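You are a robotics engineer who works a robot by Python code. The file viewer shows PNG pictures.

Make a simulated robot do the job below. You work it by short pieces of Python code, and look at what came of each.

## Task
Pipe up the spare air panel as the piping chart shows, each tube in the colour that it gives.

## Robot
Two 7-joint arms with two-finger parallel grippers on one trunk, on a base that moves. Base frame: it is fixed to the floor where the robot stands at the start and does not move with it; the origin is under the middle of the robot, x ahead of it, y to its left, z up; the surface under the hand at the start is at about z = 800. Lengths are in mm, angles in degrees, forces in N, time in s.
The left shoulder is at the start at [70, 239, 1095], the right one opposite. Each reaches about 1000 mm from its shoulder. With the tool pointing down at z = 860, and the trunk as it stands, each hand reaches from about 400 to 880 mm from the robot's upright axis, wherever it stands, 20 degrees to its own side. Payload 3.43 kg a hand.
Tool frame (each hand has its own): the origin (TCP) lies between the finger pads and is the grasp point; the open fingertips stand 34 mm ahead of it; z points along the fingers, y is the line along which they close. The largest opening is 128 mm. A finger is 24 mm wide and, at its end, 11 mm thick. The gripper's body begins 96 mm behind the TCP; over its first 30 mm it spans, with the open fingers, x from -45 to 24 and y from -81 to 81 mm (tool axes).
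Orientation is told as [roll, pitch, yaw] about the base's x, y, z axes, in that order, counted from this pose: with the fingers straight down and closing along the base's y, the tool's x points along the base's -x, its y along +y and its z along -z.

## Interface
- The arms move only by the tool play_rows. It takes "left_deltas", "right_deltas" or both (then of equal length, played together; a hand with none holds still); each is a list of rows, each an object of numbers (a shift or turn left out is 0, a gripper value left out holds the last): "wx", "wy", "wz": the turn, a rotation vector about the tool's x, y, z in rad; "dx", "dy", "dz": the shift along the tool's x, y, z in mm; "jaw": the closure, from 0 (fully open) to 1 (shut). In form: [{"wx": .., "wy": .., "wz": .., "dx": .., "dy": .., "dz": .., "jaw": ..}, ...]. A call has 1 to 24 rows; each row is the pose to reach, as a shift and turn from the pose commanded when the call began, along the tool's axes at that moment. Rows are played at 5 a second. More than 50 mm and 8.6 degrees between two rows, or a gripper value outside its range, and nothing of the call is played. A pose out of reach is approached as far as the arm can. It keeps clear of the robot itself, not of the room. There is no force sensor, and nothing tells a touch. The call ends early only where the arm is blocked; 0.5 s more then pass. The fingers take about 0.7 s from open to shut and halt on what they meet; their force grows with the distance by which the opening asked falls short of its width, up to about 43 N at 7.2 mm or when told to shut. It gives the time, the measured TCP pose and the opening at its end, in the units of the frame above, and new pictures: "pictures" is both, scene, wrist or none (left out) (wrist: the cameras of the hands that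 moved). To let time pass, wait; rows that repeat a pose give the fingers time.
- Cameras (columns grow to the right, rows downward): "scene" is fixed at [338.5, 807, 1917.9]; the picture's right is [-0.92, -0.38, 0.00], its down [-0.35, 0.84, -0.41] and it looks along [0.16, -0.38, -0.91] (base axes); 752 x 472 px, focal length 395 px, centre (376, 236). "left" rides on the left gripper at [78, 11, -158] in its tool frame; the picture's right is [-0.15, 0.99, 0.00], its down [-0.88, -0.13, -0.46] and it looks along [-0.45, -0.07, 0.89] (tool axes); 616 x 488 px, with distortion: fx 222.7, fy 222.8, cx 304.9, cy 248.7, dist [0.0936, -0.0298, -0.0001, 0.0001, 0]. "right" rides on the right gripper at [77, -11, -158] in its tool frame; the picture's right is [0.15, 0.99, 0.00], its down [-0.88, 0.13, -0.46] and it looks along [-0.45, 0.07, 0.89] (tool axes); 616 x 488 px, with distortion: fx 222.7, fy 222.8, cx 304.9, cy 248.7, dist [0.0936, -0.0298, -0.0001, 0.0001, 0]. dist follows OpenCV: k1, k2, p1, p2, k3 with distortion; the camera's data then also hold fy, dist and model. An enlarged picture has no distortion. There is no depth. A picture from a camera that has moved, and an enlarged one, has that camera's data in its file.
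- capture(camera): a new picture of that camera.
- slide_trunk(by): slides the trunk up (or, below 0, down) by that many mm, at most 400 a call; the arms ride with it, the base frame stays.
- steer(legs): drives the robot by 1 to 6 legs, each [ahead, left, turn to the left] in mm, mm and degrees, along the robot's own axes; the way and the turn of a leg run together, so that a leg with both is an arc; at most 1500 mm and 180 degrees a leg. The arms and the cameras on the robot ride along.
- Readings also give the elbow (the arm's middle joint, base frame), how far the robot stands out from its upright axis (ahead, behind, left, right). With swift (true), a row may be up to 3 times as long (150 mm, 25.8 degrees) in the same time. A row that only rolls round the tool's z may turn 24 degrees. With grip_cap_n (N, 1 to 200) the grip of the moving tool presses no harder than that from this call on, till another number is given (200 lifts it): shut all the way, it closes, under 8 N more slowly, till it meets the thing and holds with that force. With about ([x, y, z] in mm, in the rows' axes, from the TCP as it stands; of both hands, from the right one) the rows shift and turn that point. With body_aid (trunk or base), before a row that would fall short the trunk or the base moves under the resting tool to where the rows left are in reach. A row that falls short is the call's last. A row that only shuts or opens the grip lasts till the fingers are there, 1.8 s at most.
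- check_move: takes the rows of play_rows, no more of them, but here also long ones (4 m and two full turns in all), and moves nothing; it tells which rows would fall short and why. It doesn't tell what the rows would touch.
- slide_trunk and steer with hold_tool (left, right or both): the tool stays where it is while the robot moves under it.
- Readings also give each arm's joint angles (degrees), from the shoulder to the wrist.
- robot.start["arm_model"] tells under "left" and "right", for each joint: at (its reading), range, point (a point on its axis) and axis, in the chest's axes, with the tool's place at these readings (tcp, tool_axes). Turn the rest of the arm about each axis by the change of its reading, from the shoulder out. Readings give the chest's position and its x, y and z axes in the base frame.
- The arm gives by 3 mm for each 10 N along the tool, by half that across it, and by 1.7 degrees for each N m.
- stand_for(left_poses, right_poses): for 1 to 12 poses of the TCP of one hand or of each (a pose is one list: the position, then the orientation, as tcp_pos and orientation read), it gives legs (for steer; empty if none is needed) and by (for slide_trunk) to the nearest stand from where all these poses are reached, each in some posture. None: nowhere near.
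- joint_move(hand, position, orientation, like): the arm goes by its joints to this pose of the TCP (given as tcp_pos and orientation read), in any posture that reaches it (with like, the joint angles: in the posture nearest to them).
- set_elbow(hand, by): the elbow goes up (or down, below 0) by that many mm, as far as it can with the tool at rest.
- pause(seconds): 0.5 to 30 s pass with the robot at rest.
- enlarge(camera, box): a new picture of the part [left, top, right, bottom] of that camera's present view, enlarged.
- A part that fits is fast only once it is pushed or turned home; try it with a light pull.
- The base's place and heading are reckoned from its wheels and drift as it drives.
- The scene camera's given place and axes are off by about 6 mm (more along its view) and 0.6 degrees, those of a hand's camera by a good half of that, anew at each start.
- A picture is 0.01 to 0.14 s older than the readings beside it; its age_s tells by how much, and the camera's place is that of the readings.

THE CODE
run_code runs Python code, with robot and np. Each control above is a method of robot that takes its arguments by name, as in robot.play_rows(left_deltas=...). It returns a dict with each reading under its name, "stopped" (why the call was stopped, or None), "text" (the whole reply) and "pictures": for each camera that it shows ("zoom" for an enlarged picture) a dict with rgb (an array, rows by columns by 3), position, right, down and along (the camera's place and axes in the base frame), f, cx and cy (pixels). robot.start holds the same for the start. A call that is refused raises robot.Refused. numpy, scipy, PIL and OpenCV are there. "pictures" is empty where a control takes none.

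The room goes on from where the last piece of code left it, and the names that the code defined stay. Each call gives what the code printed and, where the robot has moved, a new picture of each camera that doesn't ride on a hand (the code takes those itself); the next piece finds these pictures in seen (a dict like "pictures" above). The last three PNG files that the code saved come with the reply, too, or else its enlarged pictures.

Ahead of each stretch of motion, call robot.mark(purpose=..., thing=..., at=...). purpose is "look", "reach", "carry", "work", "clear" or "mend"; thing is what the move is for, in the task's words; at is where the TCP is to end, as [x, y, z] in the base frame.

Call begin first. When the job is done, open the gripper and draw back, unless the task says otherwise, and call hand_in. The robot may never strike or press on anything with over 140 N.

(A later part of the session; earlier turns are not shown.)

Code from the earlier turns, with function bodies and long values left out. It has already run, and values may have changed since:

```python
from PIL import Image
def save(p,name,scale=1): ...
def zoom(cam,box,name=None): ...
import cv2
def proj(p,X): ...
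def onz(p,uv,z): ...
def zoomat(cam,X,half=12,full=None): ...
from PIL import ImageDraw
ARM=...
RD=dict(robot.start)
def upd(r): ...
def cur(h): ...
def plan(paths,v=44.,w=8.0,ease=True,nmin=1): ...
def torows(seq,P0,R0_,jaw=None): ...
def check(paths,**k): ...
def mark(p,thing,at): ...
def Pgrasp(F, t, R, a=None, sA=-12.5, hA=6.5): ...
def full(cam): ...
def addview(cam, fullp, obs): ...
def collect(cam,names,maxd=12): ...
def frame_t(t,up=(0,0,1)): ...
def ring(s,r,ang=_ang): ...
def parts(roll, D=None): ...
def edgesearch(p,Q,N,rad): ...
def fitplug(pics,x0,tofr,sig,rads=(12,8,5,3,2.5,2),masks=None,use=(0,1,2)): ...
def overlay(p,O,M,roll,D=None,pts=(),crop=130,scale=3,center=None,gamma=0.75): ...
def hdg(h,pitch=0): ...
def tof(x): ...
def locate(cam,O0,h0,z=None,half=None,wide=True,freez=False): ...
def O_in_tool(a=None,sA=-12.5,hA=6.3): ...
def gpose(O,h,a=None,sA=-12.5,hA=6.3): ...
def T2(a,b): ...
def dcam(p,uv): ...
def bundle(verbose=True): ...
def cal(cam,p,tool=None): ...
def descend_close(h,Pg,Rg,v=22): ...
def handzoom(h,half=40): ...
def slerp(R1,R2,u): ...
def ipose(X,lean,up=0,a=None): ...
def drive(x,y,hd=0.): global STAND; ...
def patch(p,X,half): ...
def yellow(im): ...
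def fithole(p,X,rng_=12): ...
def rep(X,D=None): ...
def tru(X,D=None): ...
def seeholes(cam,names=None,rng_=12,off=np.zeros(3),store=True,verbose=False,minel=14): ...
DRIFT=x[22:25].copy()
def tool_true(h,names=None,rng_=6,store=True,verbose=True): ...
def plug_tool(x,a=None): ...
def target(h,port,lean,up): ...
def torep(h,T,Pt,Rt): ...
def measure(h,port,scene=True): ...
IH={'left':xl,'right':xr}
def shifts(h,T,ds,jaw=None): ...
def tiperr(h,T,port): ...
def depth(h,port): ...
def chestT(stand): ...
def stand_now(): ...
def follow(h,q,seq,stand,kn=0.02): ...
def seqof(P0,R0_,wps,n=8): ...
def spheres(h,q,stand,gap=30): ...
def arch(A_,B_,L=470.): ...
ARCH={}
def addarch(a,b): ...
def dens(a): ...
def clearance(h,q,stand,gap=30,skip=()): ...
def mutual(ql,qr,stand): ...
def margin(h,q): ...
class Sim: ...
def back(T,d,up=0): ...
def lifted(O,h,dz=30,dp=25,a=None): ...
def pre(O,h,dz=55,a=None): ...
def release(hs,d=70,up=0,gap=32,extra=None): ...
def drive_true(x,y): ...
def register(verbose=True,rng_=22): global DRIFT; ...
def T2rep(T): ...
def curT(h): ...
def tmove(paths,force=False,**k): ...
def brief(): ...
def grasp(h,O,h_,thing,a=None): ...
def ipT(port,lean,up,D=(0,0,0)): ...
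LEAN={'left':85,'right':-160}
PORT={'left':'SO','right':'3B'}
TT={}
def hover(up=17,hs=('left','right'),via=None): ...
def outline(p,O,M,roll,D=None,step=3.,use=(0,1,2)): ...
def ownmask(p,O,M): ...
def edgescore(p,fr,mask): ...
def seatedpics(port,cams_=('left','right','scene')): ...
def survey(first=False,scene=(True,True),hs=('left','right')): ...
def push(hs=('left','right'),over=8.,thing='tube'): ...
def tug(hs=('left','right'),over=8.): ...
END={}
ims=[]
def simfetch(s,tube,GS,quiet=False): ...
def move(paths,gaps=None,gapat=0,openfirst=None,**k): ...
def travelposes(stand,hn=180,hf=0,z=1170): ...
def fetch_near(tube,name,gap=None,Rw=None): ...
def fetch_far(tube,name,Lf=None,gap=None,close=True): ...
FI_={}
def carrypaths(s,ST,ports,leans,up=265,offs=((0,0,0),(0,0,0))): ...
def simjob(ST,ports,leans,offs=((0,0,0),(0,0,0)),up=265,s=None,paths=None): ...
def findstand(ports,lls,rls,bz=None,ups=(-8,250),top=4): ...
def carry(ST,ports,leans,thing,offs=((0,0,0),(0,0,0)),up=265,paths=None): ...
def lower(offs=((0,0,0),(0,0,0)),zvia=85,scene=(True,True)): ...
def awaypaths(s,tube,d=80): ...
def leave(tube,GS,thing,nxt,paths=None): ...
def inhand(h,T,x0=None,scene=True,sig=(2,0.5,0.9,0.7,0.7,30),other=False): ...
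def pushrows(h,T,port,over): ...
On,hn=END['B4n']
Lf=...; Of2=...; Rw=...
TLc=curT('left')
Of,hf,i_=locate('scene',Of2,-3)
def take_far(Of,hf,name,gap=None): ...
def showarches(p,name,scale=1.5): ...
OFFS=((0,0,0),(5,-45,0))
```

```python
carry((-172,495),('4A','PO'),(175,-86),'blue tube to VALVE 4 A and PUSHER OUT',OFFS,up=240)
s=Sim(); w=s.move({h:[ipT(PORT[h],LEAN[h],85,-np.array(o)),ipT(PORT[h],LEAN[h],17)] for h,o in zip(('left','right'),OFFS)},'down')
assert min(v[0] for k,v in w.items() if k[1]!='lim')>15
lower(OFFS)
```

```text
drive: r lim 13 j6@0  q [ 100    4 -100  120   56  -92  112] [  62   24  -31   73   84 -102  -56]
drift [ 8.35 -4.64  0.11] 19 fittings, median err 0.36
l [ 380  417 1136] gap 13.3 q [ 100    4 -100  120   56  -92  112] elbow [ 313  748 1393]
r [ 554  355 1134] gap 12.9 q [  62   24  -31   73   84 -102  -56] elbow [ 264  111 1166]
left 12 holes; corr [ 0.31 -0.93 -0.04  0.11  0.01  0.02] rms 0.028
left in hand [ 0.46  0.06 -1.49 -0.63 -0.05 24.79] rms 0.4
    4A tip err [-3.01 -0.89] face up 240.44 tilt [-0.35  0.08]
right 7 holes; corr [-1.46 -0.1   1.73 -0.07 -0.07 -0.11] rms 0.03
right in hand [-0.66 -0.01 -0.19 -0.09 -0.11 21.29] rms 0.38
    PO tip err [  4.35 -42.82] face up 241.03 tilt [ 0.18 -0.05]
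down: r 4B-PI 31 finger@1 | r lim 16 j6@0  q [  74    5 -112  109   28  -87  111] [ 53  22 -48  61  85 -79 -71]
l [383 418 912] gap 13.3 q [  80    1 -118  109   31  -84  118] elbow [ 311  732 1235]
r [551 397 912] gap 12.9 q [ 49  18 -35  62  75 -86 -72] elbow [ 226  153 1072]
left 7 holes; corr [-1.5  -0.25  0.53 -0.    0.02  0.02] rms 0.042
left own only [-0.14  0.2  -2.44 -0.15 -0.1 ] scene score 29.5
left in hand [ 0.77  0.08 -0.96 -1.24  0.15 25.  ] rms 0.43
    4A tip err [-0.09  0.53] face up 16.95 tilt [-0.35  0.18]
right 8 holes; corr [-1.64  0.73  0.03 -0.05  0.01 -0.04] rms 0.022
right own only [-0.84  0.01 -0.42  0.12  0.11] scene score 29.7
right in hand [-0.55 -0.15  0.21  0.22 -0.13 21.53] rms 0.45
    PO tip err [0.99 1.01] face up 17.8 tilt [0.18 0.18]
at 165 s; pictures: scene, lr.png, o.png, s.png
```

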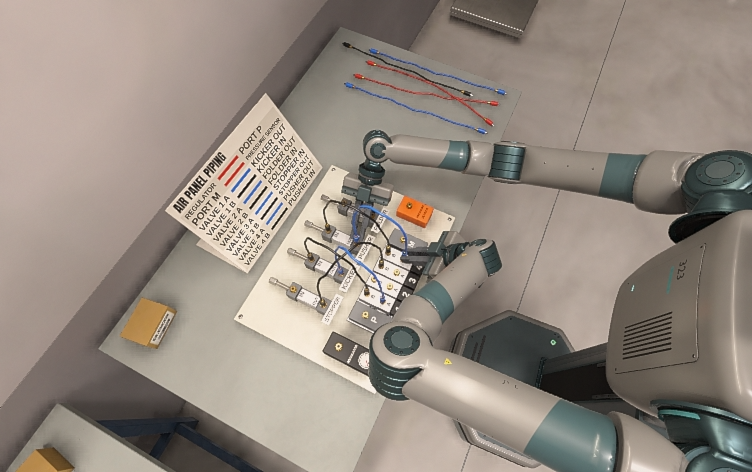

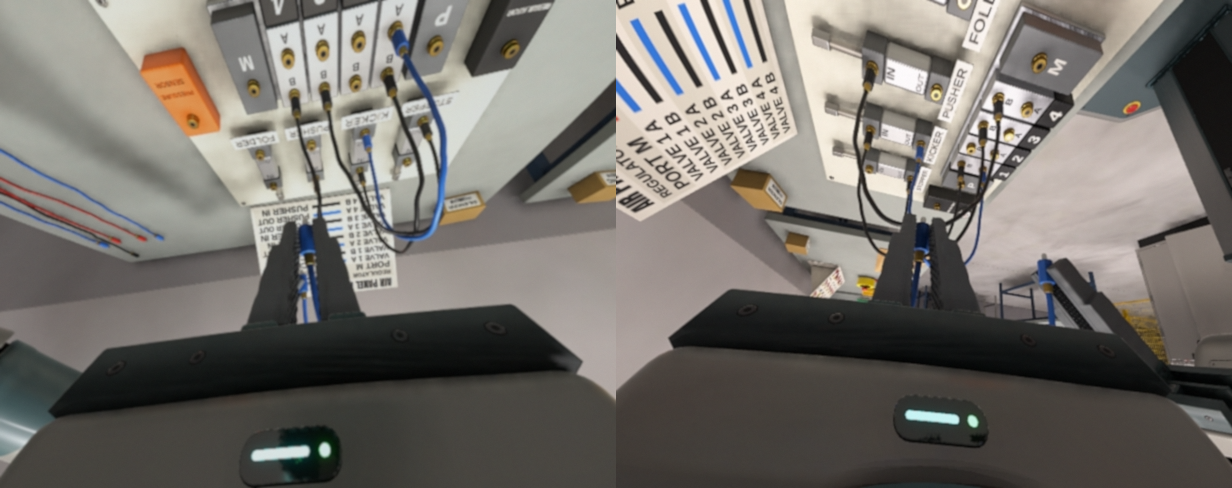

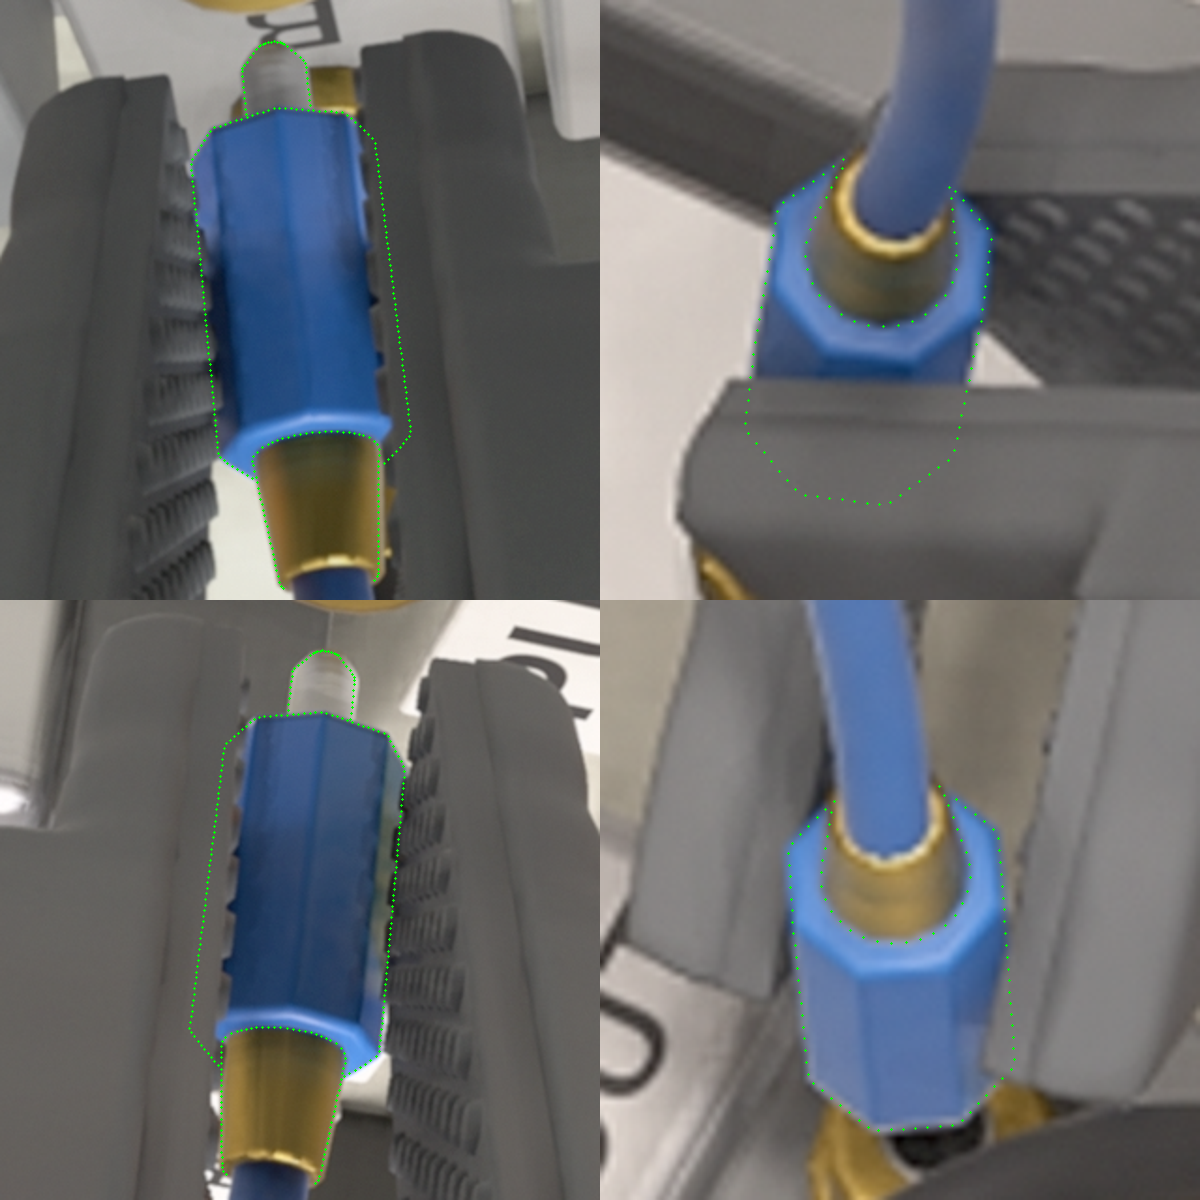

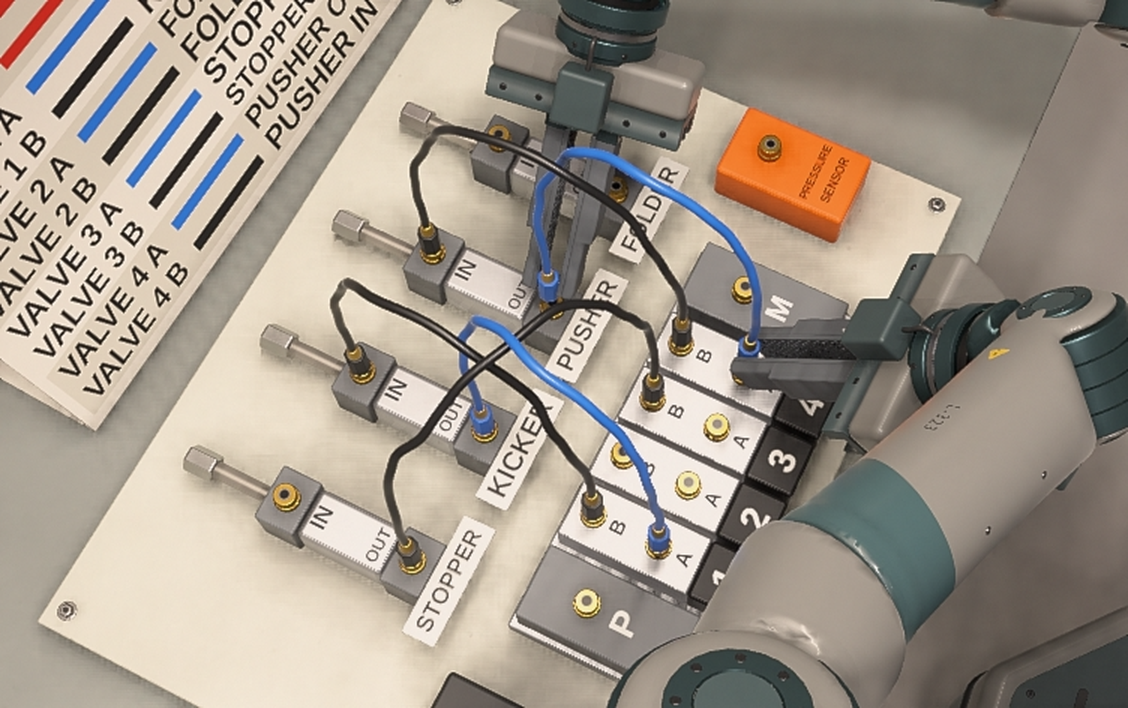

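```python
ups=push(thing='blue tube into VALVE 4 A and PUSHER OUT')
assert max(ups.values())<0.5
tug(); addarch('4A','PO')
ims=[]
for k,F,h0 in(('K1n',(444,-293),177),('K1f',(912,-340),-2),('B2n',(348,-151),179),('B2f',(819,-156),0),('B1n',(332,-348),181),('B1f',(803,-352),0),('R1n',(333,-205),158),('R1f',(789,-291),2),('R2n',(340,-283),192),('R2f',(806,-213),2)):
    O,h_,i_=locate('scene',np.r_[F,0]+31*hdg(h0),h0); END[k]=(O,h_); print(k,O,round(h_,1),i_['g']); ims.append(cv2.resize(i_['im'],(330,330)))
Image.fromarray(np.vstack([np.hstack(ims[0::2]),np.hstack(ims[1::2])])).save('o.png')
def topview(x0,x1,y0,y1,z,res=0.6):
    s0=cal('scene',full('scene')); uv=proj(s0,[[x0,y0,z],[x0,y1,z],[x1,y0,z],[x1,y1,z]]); p=cal('scene',zoom('scene',[float(v) for v in(max(uv[:,0].min(),0),max(uv[:,1].min(),0),uv[:,0].max(),uv[:,1].max())]))
    xs=np.arange(x1,x0,-res); ys=np.arange(y1,y0,-res); X,Y=np.meshgrid(xs,ys,indexing='ij'); q=proj(p,np.c_[X.ravel(),Y.ravel(),np.full(X.size,z)]).reshape(*X.shape,2)
    return cv2.remap(p['rgb'],q[...,0].astype(np.float32),q[...,1].astype(np.float32),cv2.INTER_CUBIC)
Image.fromarray(np.rot90(topview(260,1000,-420,-100,805,0.5))).save('s.png')
```

```text
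left 4A xy [0.14 0.07] face up -0.78
right PO xy [ 0.06 -0.43] face up 0.7
Traceback (most recent call last):
  File "code79", line 3, in <module>
    assert max(ups.values())<0.5
           ^^^^^^^^^^^^^^^^^^^^^
AssertionError
at 166 s; pictures: scene, hz.png
```

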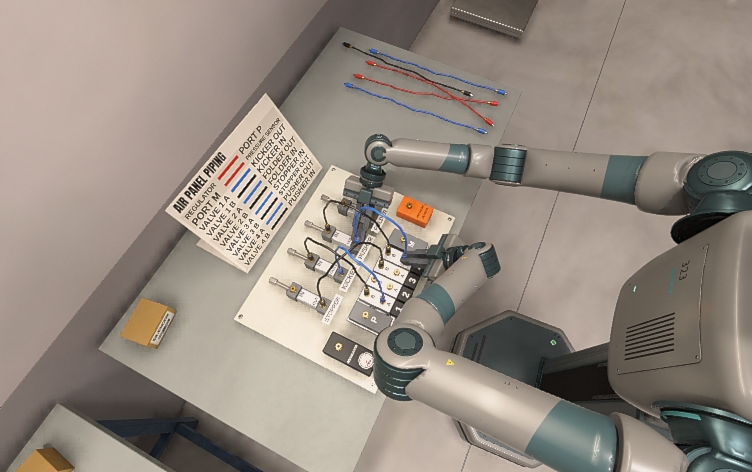

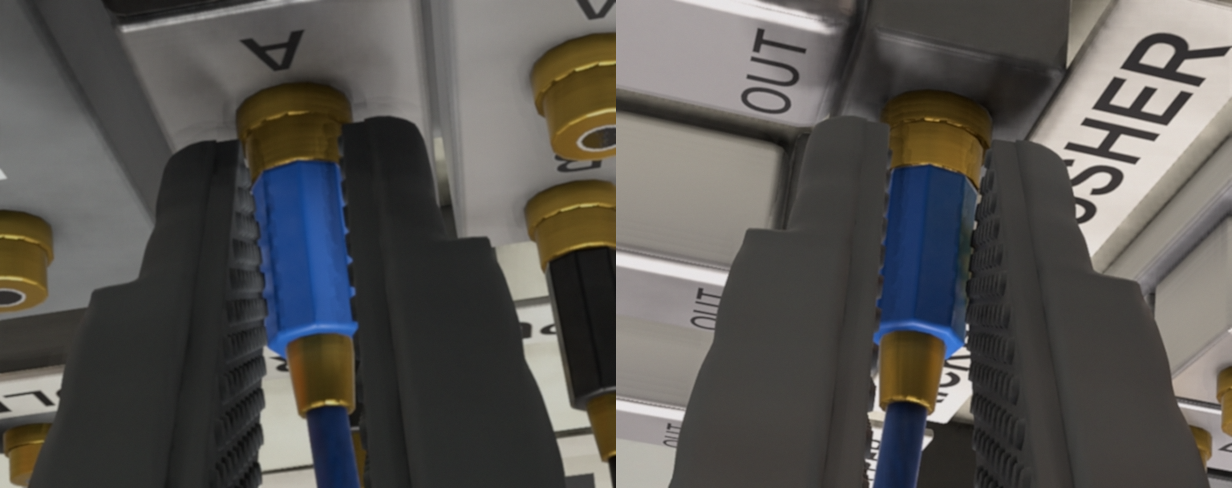

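```python
def depth(h,port,refit=True):
    T=tool_true(h,store=False,verbose=False); P,R=T[:2]; sl=0
    if refit:
        f=lambda x:(lambda o:(P+R@o[0],R@o[1],o[2],None))(plug_tool(x))
        O,M,_,_=f(IH[h]); p=cal(h,zoomat(h,O-13*M[:,2],40,cal(h,full(h),(P,R))),(P,R)); m_=ownmask(p,O,M); m0=lambda Q,I:m_(Q,I)*(I!=1)
        ds=np.arange(-4,4.1,0.2); d0=ds[int(np.argmax([edgescore(p,f(IH[h]+[d,0,0,0,0,0]),m0) for d in ds]))]
        x,rms,sd=fitplug([p],IH[h]+[d0,0,0,0,0,0],f,(1,0.2,0.05,0.2,0.2,3),rads=(2,2),masks=[m0],use=(0,2)); sl=x[0]-IH[h][0]; IH[h]=x
    e,up=tiperr(h,T,port); print(h,port,'xy',e,'face up',round(up,2),'slid',round(sl,2)); return T,up
for h in ARM: TT[h],u=depth(h,PORT[h])
Image.new('RGB',(8,8)).save('x.png')
```

```text
left 4A xy [0.12 0.2 ] face up -0.3 slid -0.48
right PO xy [-0.01 -0.4 ] face up -0.07 slid 0.78
at 166 s; pictures: x.png
```

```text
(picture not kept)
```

```python
tug(); addarch('4A','PO')
ims=[]
for k,F,h0 in(('K1n',(444,-293),177),('K1f',(912,-340),-2),('B2n',(348,-151),179),('B2f',(819,-156),0),('B1n',(332,-348),181),('B1f',(803,-352),0),('R1n',(333,-205),158),('R1f',(789,-291),2),('R2n',(340,-283),192),('R2f',(806,-213),2)):
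    O,h_,i_=locate('scene',np.r_[F,0]+31*hdg(h0),h0); END[k]=(O,h_); print(k,O,round(h_,1),i_['g']); ims.append(cv2.resize(i_['im'],(330,330)))
Image.fromarray(np.vstack([np.hstack(ims[0::2]),np.hstack(ims[1::2])])).save('o.png')
def topview(x0,x1,y0,y1,z,res=0.6):
    s0=cal('scene',full('scene')); uv=proj(s0,[[x0,y0,z],[x0,y1,z],[x1,y0,z],[x1,y1,z]]); p=cal('scene',zoom('scene',[float(v) for v in(max(uv[:,0].min(),0),max(uv[:,1].min(),0),uv[:,0].max(),uv[:,1].max())]))
    xs=np.arange(x1,x0,-res); ys=np.arange(y1,y0,-res); X,Y=np.meshgrid(xs,ys,indexing='ij'); q=proj(p,np.c_[X.ravel(),Y.ravel(),np.full(X.size,z)]).reshape(*X.shape,2)
    return cv2.remap(p['rgb'],q[...,0].astype(np.float32),q[...,1].astype(np.float32),cv2.INTER_CUBIC)
Image.fromarray(np.rot90(topview(260,1000,-420,-100,805,0.5))).save('s.png')
```

```text
left 4A xy [-0.01  0.26] face up -0.26 slid 0.11
right PO xy [-0.01 -0.49] face up -0.06 slid -0.02
K1n [ 414.07 -292.18  807.5 ] 175.6 29.3
K1f [ 943.38 -344.15  807.5 ] -5.8 29.0
B2n [ 317.74 -152.41  807.5 ] 181.3 31.6
B2f [ 849.73 -161.14  807.5 ] -2.6 30.9
B1n [ 302.44 -350.9   807.5 ] 182.5 29.0
B1f [ 834.17 -353.29  807.5 ] -0.5 29.5
R1n [ 304.89 -195.32  807.5 ] 159.8 31.3
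R1f [ 820.51 -293.06  807.5 ] -1.2 30.2
R2n [ 311.71 -290.47  807.5 ] 194.0 30.9
R2f [ 836.9  -213.85  807.5 ] 0.4 30.2
at 167 s; pictures: scene, o.png, s.png
```

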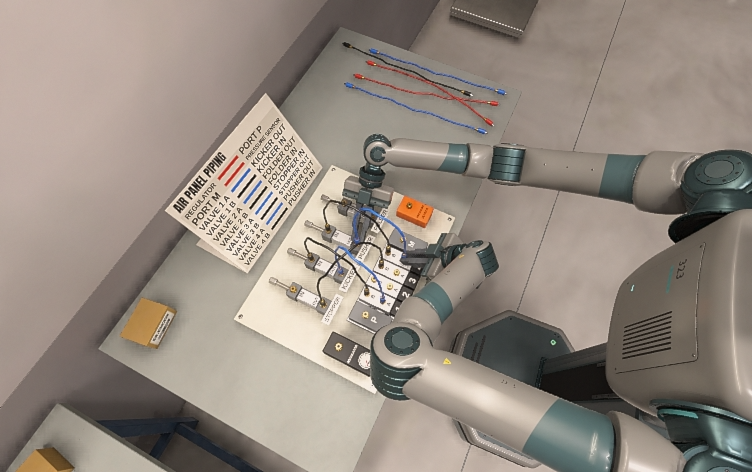

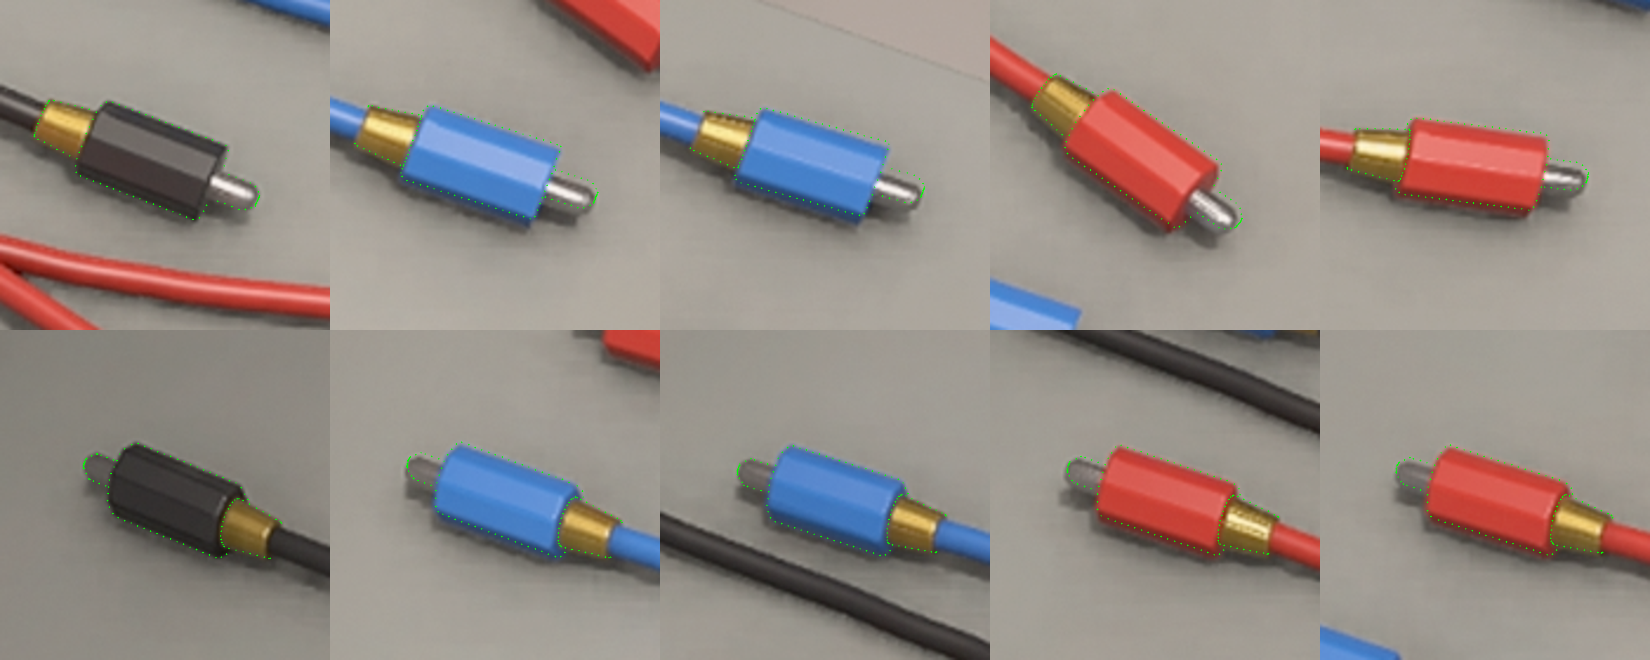

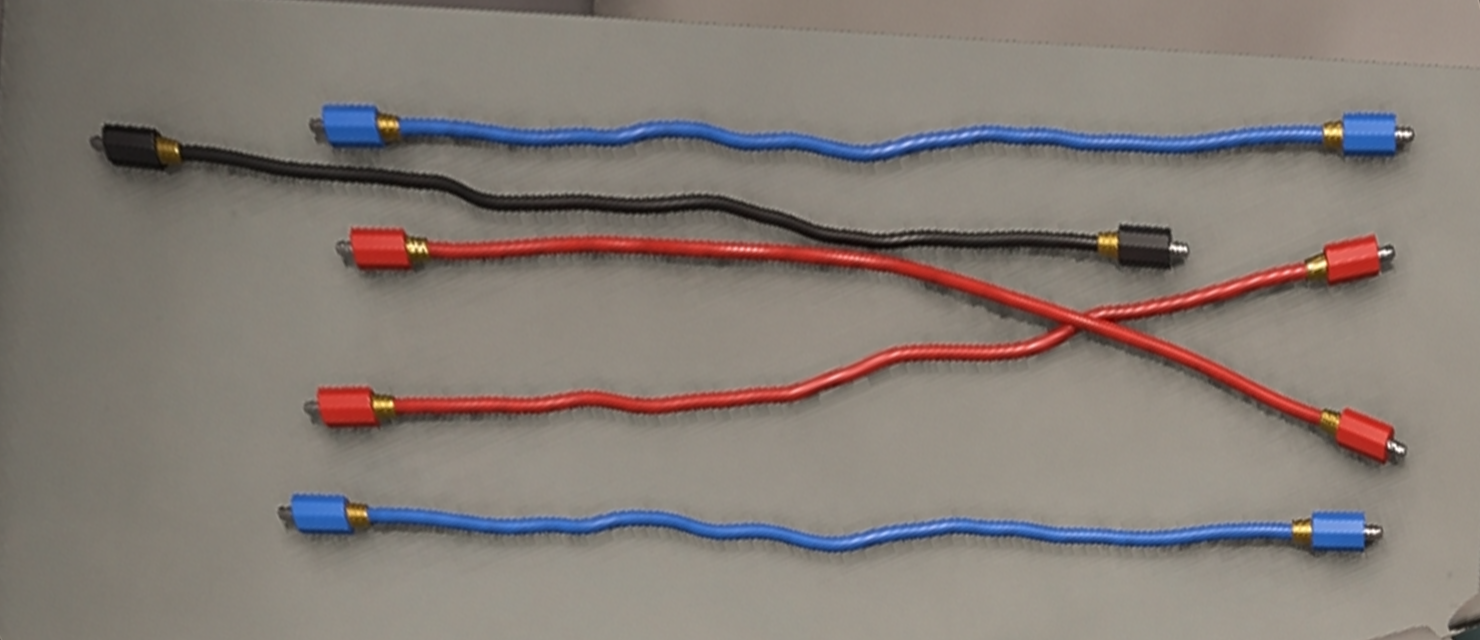

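```python
s0=cal('scene',full('scene'))
for z in(0,200,500,800): print(z,[onz(s0,uv,z)[:2] for uv in((452,10),(520,36),(533,2))])
save(zoom('scene',[420,0,640,130]),'a.png')
On,hn=END['K1n']; Of,hf=END['K1f']; GS=(10,-300)
s=Sim(); paths=awaypaths(s,'K1'); s.move(paths,'away'); s.go(*GS)
Of2=Of+[-50,3,0]; Rw=pre(Of2,-5,200); Rw=(Rw[0]+[0,-110,0],Rw[1])
s.move({'left':[pre(On,hn)],'right':[Rw]},'to pre'); s.move({'left':[gpose(On,hn)]},'L grasp')
Lf=lifted(On+[-48,0,0],hn); s.move({'left':[(s.T['left'][0]+[-8,0,25],s.T['left'][1]),Lf]},'drag')
s.move({'right':[pre(Of2,-5)]},'R pre'); s.move({'right':[gpose(Of2,-5)]},'R grasp')
print(findstand(('2B','FI'),(185,177,170),(-70,-80,-90,-100)))
for ST,leans in(((-110,540),(177,-90)),((-95,570),(177,-90)),((-120,560),(177,-100))):
    print(ST,leans); simjob(ST,('2B','FI'),leans,s=s.copy())
```

```text
0 [array([  825.24, -1788.15]), array([  316.67, -1726.14]), array([  316.91, -2098.32])]
200 [array([  773.92, -1517.  ]), array([  318.44, -1461.47]), array([  318.65, -1794.79])]
500 [array([  696.93, -1110.28]), array([  321.09, -1064.45]), array([  321.26, -1339.5 ])]
800 [array([ 619.94, -703.55]), array([ 323.74, -667.44]), array([ 323.88, -884.2 ])]
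away: l 4A-PO 9 finger@0 | l lim 18 j6@23 | r 4A-PO 11 finger@0  q [ 95  24 -91 106 129 -97  78] [  85   35  -81   94   45  -78 -113]
drive: l lim 18 j6@0  q [ 95  24 -91 106 129 -97  78] [  85   35  -81   94   45  -78 -113]
to pre: l lim 19 j6@7  q [  70    6 -104   67  119  -96   54] [  74   27  -87   84   28  -67 -104]
L grasp: l lim 19 j6@0  q [  65    5 -104   62  115  -95   51] [  74   27  -87   84   28  -67 -104]
drag:   q [  70   15 -106  102   92  -77   82] [  74   27  -87   84   28  -67 -104]
R pre:   q [  70   15 -106  102   92  -77   82] [ 64   9 -90  62  16 -59 -97]
R grasp:   q [  70   15 -106  102   92  -77   82] [ 60   5 -89  49  13 -50 -97]
[(24, -130, 589, 25, 170, 24, -100), (23, -100, 589, 23, 177, 38, -100), (23, -130, 549, 23, 185, 30, -100), (22, -100, 629, 22, 170, 32, -100)]
(-110, 540) (177, -90)
carry: l lim 19 j4@15 | r lim 18 j6@15 | b  40 wrist/fore@5  q [ 104   10 -101  125   59  -90  114] [ 72  35 -45  62  97 -97 -64]
drive: l 1A-KO 43 finger@13 | l 4A-PO 38 finger@12 | l lim 19 j4@0 | r lim 18 j6@0  q [ 104   10 -101  125   59  -90  114] [ 72  35 -45  62  97 -97 -64]
down: l 1B-KI 12 finger@15 | l 3B-SO 6 finger@4 | l 1A-KO 5 finger@5 | l 4A-PO 23 body@18 | l lim 19 j4@0  q [  69   11 -109  112   23  -89  109] [ 58  29 -54  44  98 -79 -88]
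(-95, 570) (177, -90)
carry: r lim 18 j6@15 | b  40 wrist/fore@5  q [ 105    5 -101  123   61  -91  117] [ 71  38 -45  64  99 -97 -65]
drive: l 1A-KO 43 finger@13 | l 4A-PO 38 finger@12 | r lim 18 j6@0  q [ 105    5 -101  123   61  -91  117] [ 71  38 -45  64  99 -97 -65]
down: l 1B-KI 12 finger@15 | l 3B-SO 6 finger@4 | l 1A-KO 5 finger@5 | l 4A-PO 23 body@18  q [  69    6 -110  110   24  -91  111] [ 56  33 -54  47 100 -79 -88]
(-120, 560) (177, -100)
carry: b  40 wrist/fore@5  q [ 104    8 -101  121   59  -89  113] [ 69  37 -41  67  93 -93 -55]
drive: l 1A-KO 43 finger@13 | l 4A-PO 38 finger@12  q [ 104    8 -101  121   59  -89  113] [ 69  37 -41  67  93 -93 -55]
down: l 1B-KI 12 finger@15 | l 3B-SO 6 finger@4 | l 1A-KO 5 finger@5 | l 4A-PO 23 body@18  q [  69    8 -109  108   24  -88  108] [ 54  32 -48  51  93 -74 -78]
at 167 s; pictures: a.png
```

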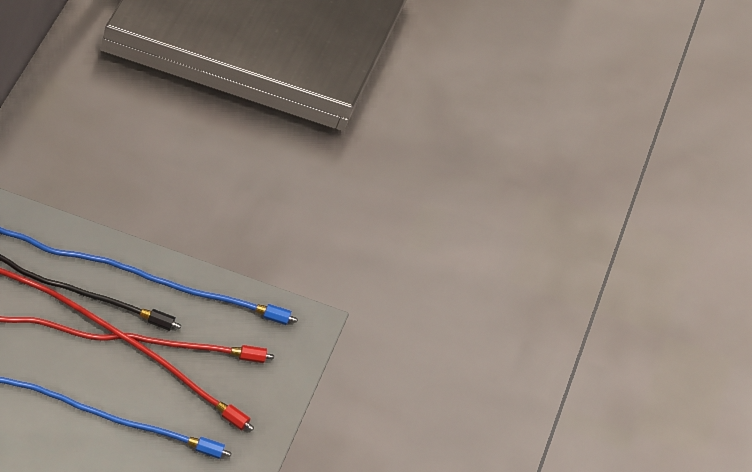

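```python
leave('K1',GS,'blue tube','black tube')
mark('reach','black tube, near end',T2rep(gpose(On,hn))[0])
tmove({'left':[pre(On,hn)],'right':[Rw]},gaps={'left':22}); brief()
O,h_,i1=locate('left',rep(On),hn-DRIFT[2]); print('near',O,round(h_,1),i1['g'],i1['rms'],'vs map',tru(O)-On)
Image.fromarray(np.hstack([i1['im'],cv2.resize(handzoom('left',90)['rgb'],(707,560))])).save('o.png')
```

```text
drive: l lim 14 j6@0  q [  91   24  -85  107  126 -101   83] [  75   33  -64   96   39  -86 -121]
STOPPED: stopped in leg 1: the robot was blocked (the scanner: something stands in the base's way); the commanded pose is now the measured one
too few fittings 1
l [ 417 -182 1170] gap 31.9 q [  91   24  -85  107  126 -101   83] elbow [ 456  143 1335]
r [ 810 -449 1170] gap 32.7 q [  75   33  -64   96   39  -86 -121] elbow [ 434 -689 1240]
l [ 456 -297  886] gap 22.2 q [  66   -1  -96   58  113 -102   56] elbow [ 443  -40 1148]
r [ 850 -449 1033] gap 32.7 q [  64   30  -69   85   24  -69 -117] elbow [ 419 -669 1173]
near [ 402.92 -283.28  807.5 ] 175.3 21.0 0.56 vs map [-1.46  4.07  0.  ]
at 183 s; pictures: scene, s.png, o.png
```

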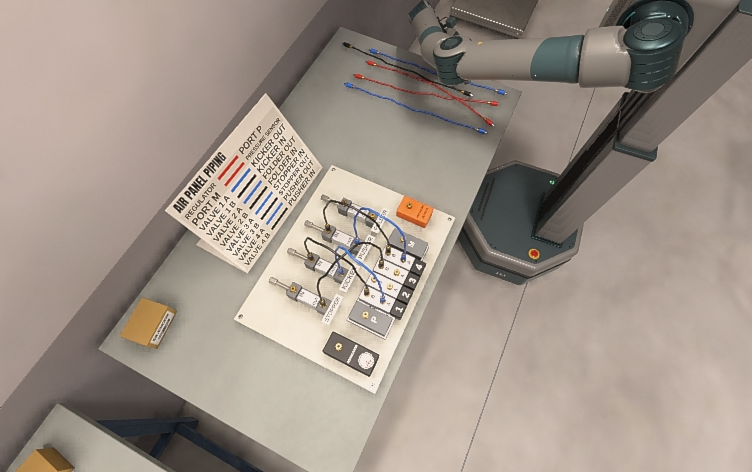

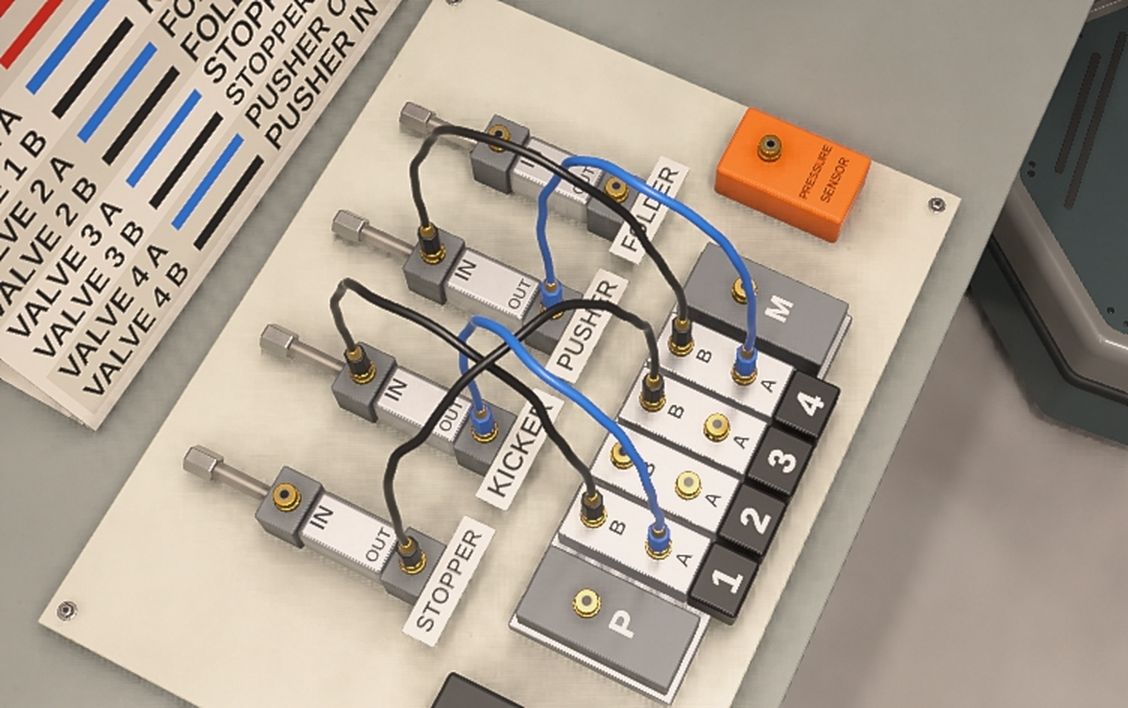

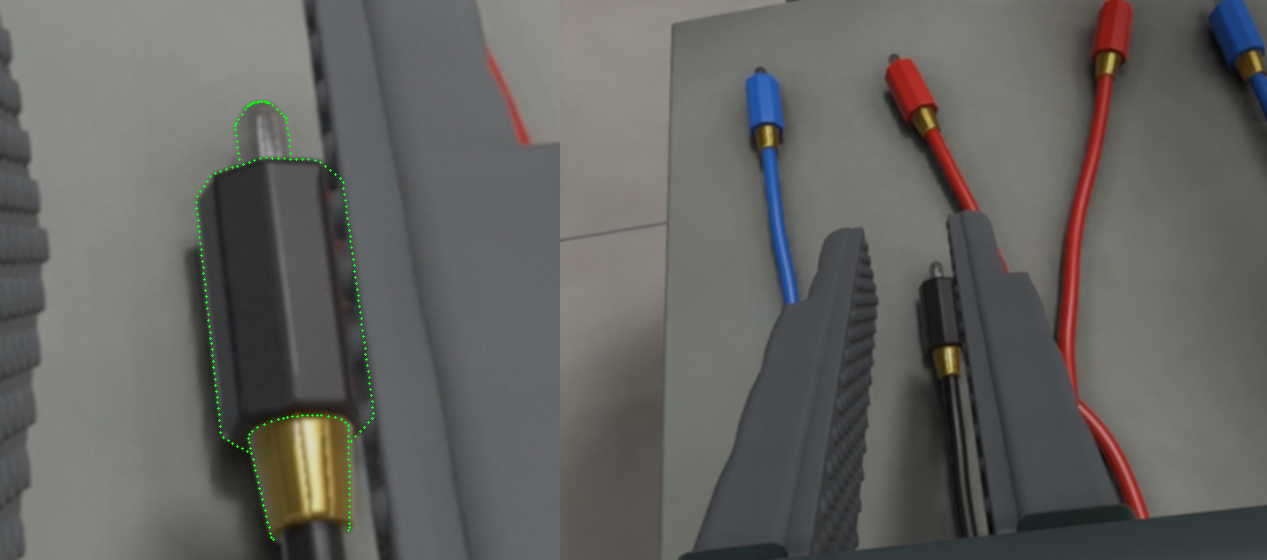

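```python
print(RD['robot x, y, heading'],tru([*RD['robot x, y, heading'][:2],0]))
DRIFT[:2]-=(tru(O)-On)[:2]
def descend_close(h,Pg,Rg,v=22):
    P,R=cur(h); up=Pg+(-Rg[:,2]*[1,1,0])*8+[0,0,26]
    seq=plan({h:[(up,Rg),(Pg,Rg)]},v=v)[h]; jw=[None]*len(seq)+[1.0,1.0]; seq=seq+[seq[-1]]*2
    r=upd(robot.play_rows(**{h+'_deltas':torows(seq,*cur(h),jw)})); print(h,'gap',RD[h+'_finger_gap'],'off',cur(h)[0]-Pg)
def drive_true(x,y):
    p=rep([x,y,0]); r=drive(p[0],p[1])
    if r.get('stopped'): raise RuntimeError('drive stopped')
s=Sim(); s.move({'left':[gpose(On,hn)]},'L grasp'); s.move({'left':[(s.T['left'][0]+[-8,0,25],s.T['left'][1]),Lf]},'drag'); s.move({'right':[pre(Of2,-5)]},'R pre'); s.move({'right':[gpose(Of2,-5)]},'R grasp')
grasp('left',O,h_,'black tube, near end'); FI_['lg']=handzoom('left')['rgb']
TLc=curT('left'); mark('carry','black tube, nearer',T2rep(Lf)[0])
tmove({'left':[(TLc[0]+[-8,0,25],TLc[1]),Lf]},v=28); brief()
Of,hf,i_=locate('scene',Of2,-5); print(Of,hf,i_['g'])
Image.fromarray(np.hstack([cv2.resize(FI_['lg'],(707,560)),i_['im'],cv2.resize(full('right')['rgb'],(707,560))])).save('o.png')
```

```text
[-9.5, -246.6, 1.2] [   0.12 -252.24    0.  ]
L grasp: l lim 13 j6@0  q [  63   -2 -101   52  113  -98   49] [  64   30  -69   85   24  -69 -117]
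drag: l lim 17 j6@0  q [  69    9 -105   96   93  -78   81] [  64   30  -69   85   24  -69 -117]
R pre: b  42 wrist/fore@7  q [  69    9 -105   96   93  -78   81] [  57   13  -76   65   11  -58 -107]
R grasp: b  40 wrist/fore@5  q [  69    9 -105   96   93  -78   81] [  55    9  -78   52    9  -49 -105]
left gap 12.9 off [-0.75  1.53  0.59]
l [ 388 -293  860] gap 12.9 q [  69    9 -103   96   92  -80   82] elbow [ 449   37 1163]
r [ 852 -454 1032] gap 32.7 q [  64   30  -69   85   24  -69 -117] elbow [ 420 -669 1171]
[ 893.97 -338.21  807.5 ] -5.70450165773542 29.0
at 186 s; pictures: scene, o.png
```

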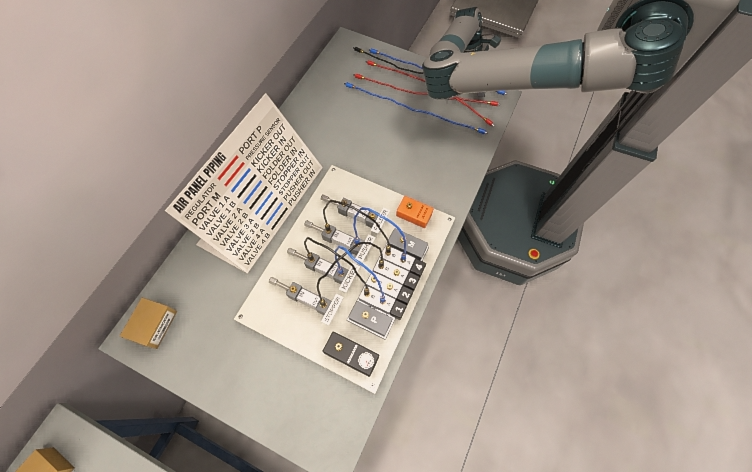

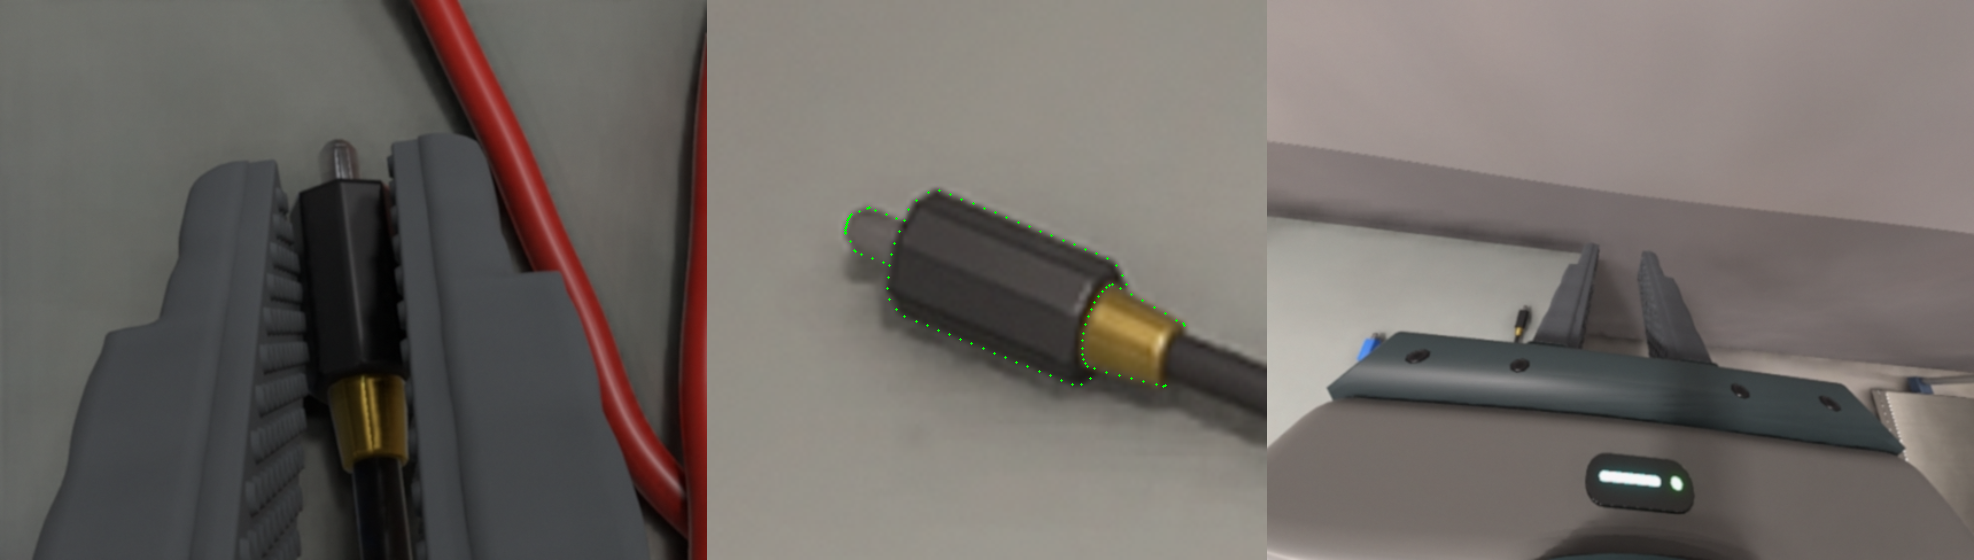

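```python
take_far(Of,hf,'black tube')
def simjob(ST,ports,leans,offs=((0,0,0),(0,0,0)),up=265,s=None,paths=None,zvia=70):
    s=s or Sim(); s.move(paths or carrypaths(s,ST,ports,leans,up,offs),'carry'); s.go(*ST)
    s.move({h:[ipT(p,l,zvia,-np.array(o)),ipT(p,l,17),ipT(p,l,0)] for h,p,l,o in zip(('left','right'),ports,leans,offs)},'down'); return s
for OFFS in(((-45,-8,0),(-25,0,0)),((-70,-5,0),(-40,10,0))):
  for ST,leans in(((-120,560),(178,-98)),((-125,550),(184,-100))):
    print(ST,leans,OFFS); simjob(ST,('2B','FI'),leans,OFFS,up=275)
```

```text
far [ 881.62 -328.86  807.5 ] -5.8 20.6 0.45 vs map [-1.1  1.4  0. ]
right gap 13.2 off [-0.95  0.63 -0.97]
l [ 388 -293  860] gap 12.9 q [  69    9 -103   96   92  -80   82] elbow [ 449   37 1163]
r [ 861 -333  832] gap 13.2 q [  54    9  -74   54    7  -51 -106] elbow [ 417 -514 1086]
(-120, 560) (178, -98) ((-45, -8, 0), (-25, 0, 0))
carry: l lim 19 j4@15 | r lim 14 j6@15 | b  31 wrist/fore@5  q [ 107    4 -101  125   63  -92  120] [  63   36  -29   73   88 -101  -53]
drive: l lim 19 j4@0 | r lim 14 j6@0  q [ 107    4 -101  125   63  -92  120] [  63   36  -29   73   88 -101  -53]
down: l 1B-KI 12 finger@23 | l 3B-SO 11 finger@23 | l 1A-KO 7 finger@22 | l 4A-PO 21 body@18 | l lim 19 j4@0 | r lim 17 j6@0  q [  69    7 -109  108   25  -88  109] [ 53  31 -43  49  90 -78 -80]
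(-125, 550) (184, -100) ((-45, -8, 0), (-25, 0, 0))
carry: r lim 15 j6@15 | b  31 wrist/fore@5  q [ 108    3 -102  124   66  -94  125] [  63   35  -28   74   86 -100  -50]
drive: r lim 15 j6@0  q [ 108    3 -102  124   66  -94  125] [  63   35  -28   74   86 -100  -50]
down: l 1B-KI 14 finger@23 | l 3B-SO 9 finger@23 | l 1A-KO 11 finger@22 | l 4A-PO 10 body@18 | r lim 18 j6@0  q [  70    6 -110  106   27  -91  114] [ 52  30 -42  51  88 -76 -77]
(-120, 560) (178, -98) ((-70, -5, 0), (-40, 10, 0))
carry: l lim 15 j4@15 | r lim 15 j6@14 | b  31 wrist/fore@5  q [ 108    3 -100  129   65  -94  125] [  61   37  -29   78   89 -100  -50]
drive: l lim 15 j4@0 | r lim 15 j6@0  q [ 108    3 -100  129   65  -94  125] [  61   37  -29   78   89 -100  -50]
down: l 1B-KI 12 finger@23 | l 3B-SO 11 finger@23 | l 1A-KO 7 finger@22 | l 4A-PO 21 body@18 | l lim 15 j4@0 | r lim 18 j6@0  q [  70    7 -110  108   25  -88  110] [ 53  31 -43  49  90 -78 -80]
(-125, 550) (184, -100) ((-70, -5, 0), (-40, 10, 0))
carry: l lim 17 j4@15 | r lim 15 j6@14 | b  31 wrist/fore@5  q [ 109    2 -101  127   67  -95  129] [  61   35  -28   79   87 -100  -47]
drive: l lim 17 j4@0 | r lim 15 j6@0  q [ 109    2 -101  127   67  -95  129] [  61   35  -28   79   87 -100  -47]
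down: l 1B-KI 14 finger@23 | l 3B-SO 9 finger@23 | l 1A-KO 11 finger@22 | l 4A-PO 10 body@18 | l lim 17 j4@0 | r lim 18 j6@0  q [  71    6 -110  106   28  -91  115] [ 52  30 -42  51  88 -76 -77]
at 190 s; pictures: scene, o.png
```

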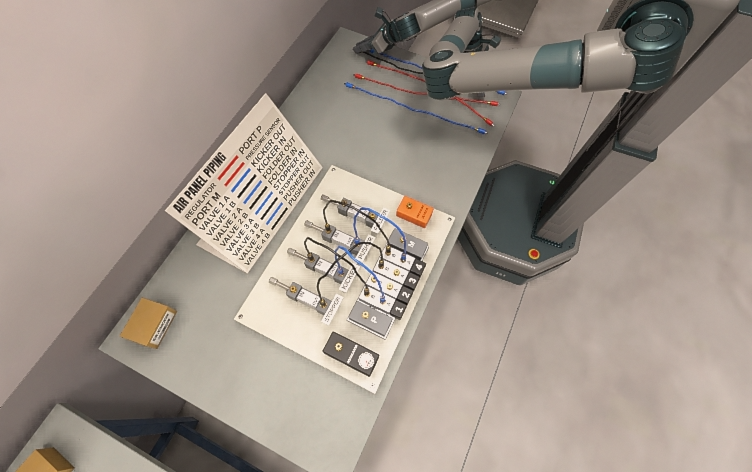

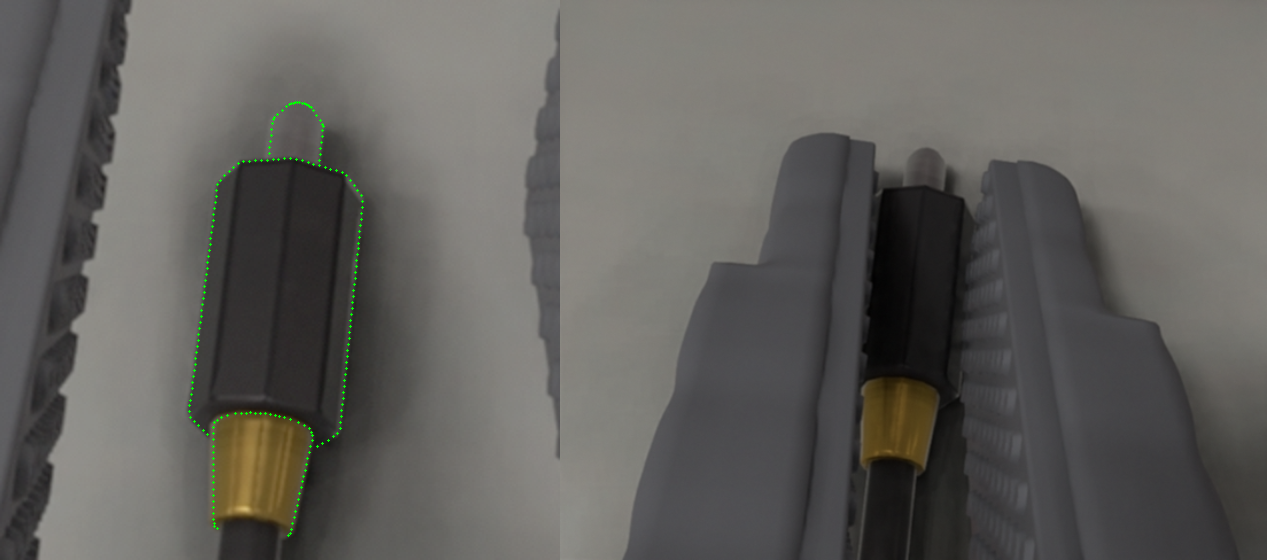

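```python
OFFS=((-45,-8,0),(-25,0,0))
carry((-120,560),('2B','FI'),(180,-98),'black tube to VALVE 2 B and FOLDER IN',OFFS,up=275)
showarches(cal('left',full('left'),TT['left'][:2]),'la.png',2)
```

```text
drive: l lim 18 j6@0 | r lim 14 j6@0  q [104   3 -98 126  63 -97 121] [  63   36  -28   75   87 -101  -52]
drift [14.86 -3.56 -0.09] 14 fittings, median err 0.11
l [ 393  491 1171] gap 12.9 q [104   3 -98 126  63 -97 121] elbow [ 353  801 1431]
r [ 611  287 1171] gap 13.1 q [  63   36  -28   75   88 -101  -52] elbow [ 280   91 1189]
left 9 holes; corr [-0.06  0.34 -0.41 -0.08 -0.05 -0.07] rms 0.017
left in hand [ 1.27 -0.15 -0.55 -0.37 -0.77 24.18] rms 0.35
    2B tip err [-42.1  -11.46] face up 274.34 tilt [ 0.07 -0.93]
right 5 holes; corr [-0.31  2.23 -0.29 -0.   -0.04  0.04] rms 0.025
right in hand [ 0.89 -0.06 -0.99 -0.38  0.1  21.49] rms 0.45
    FI tip err [-21.09  -4.03] face up 274.81 tilt [ 0.02 -0.49]
at 199 s; pictures: scene, s.png, lr.png, la.png
```

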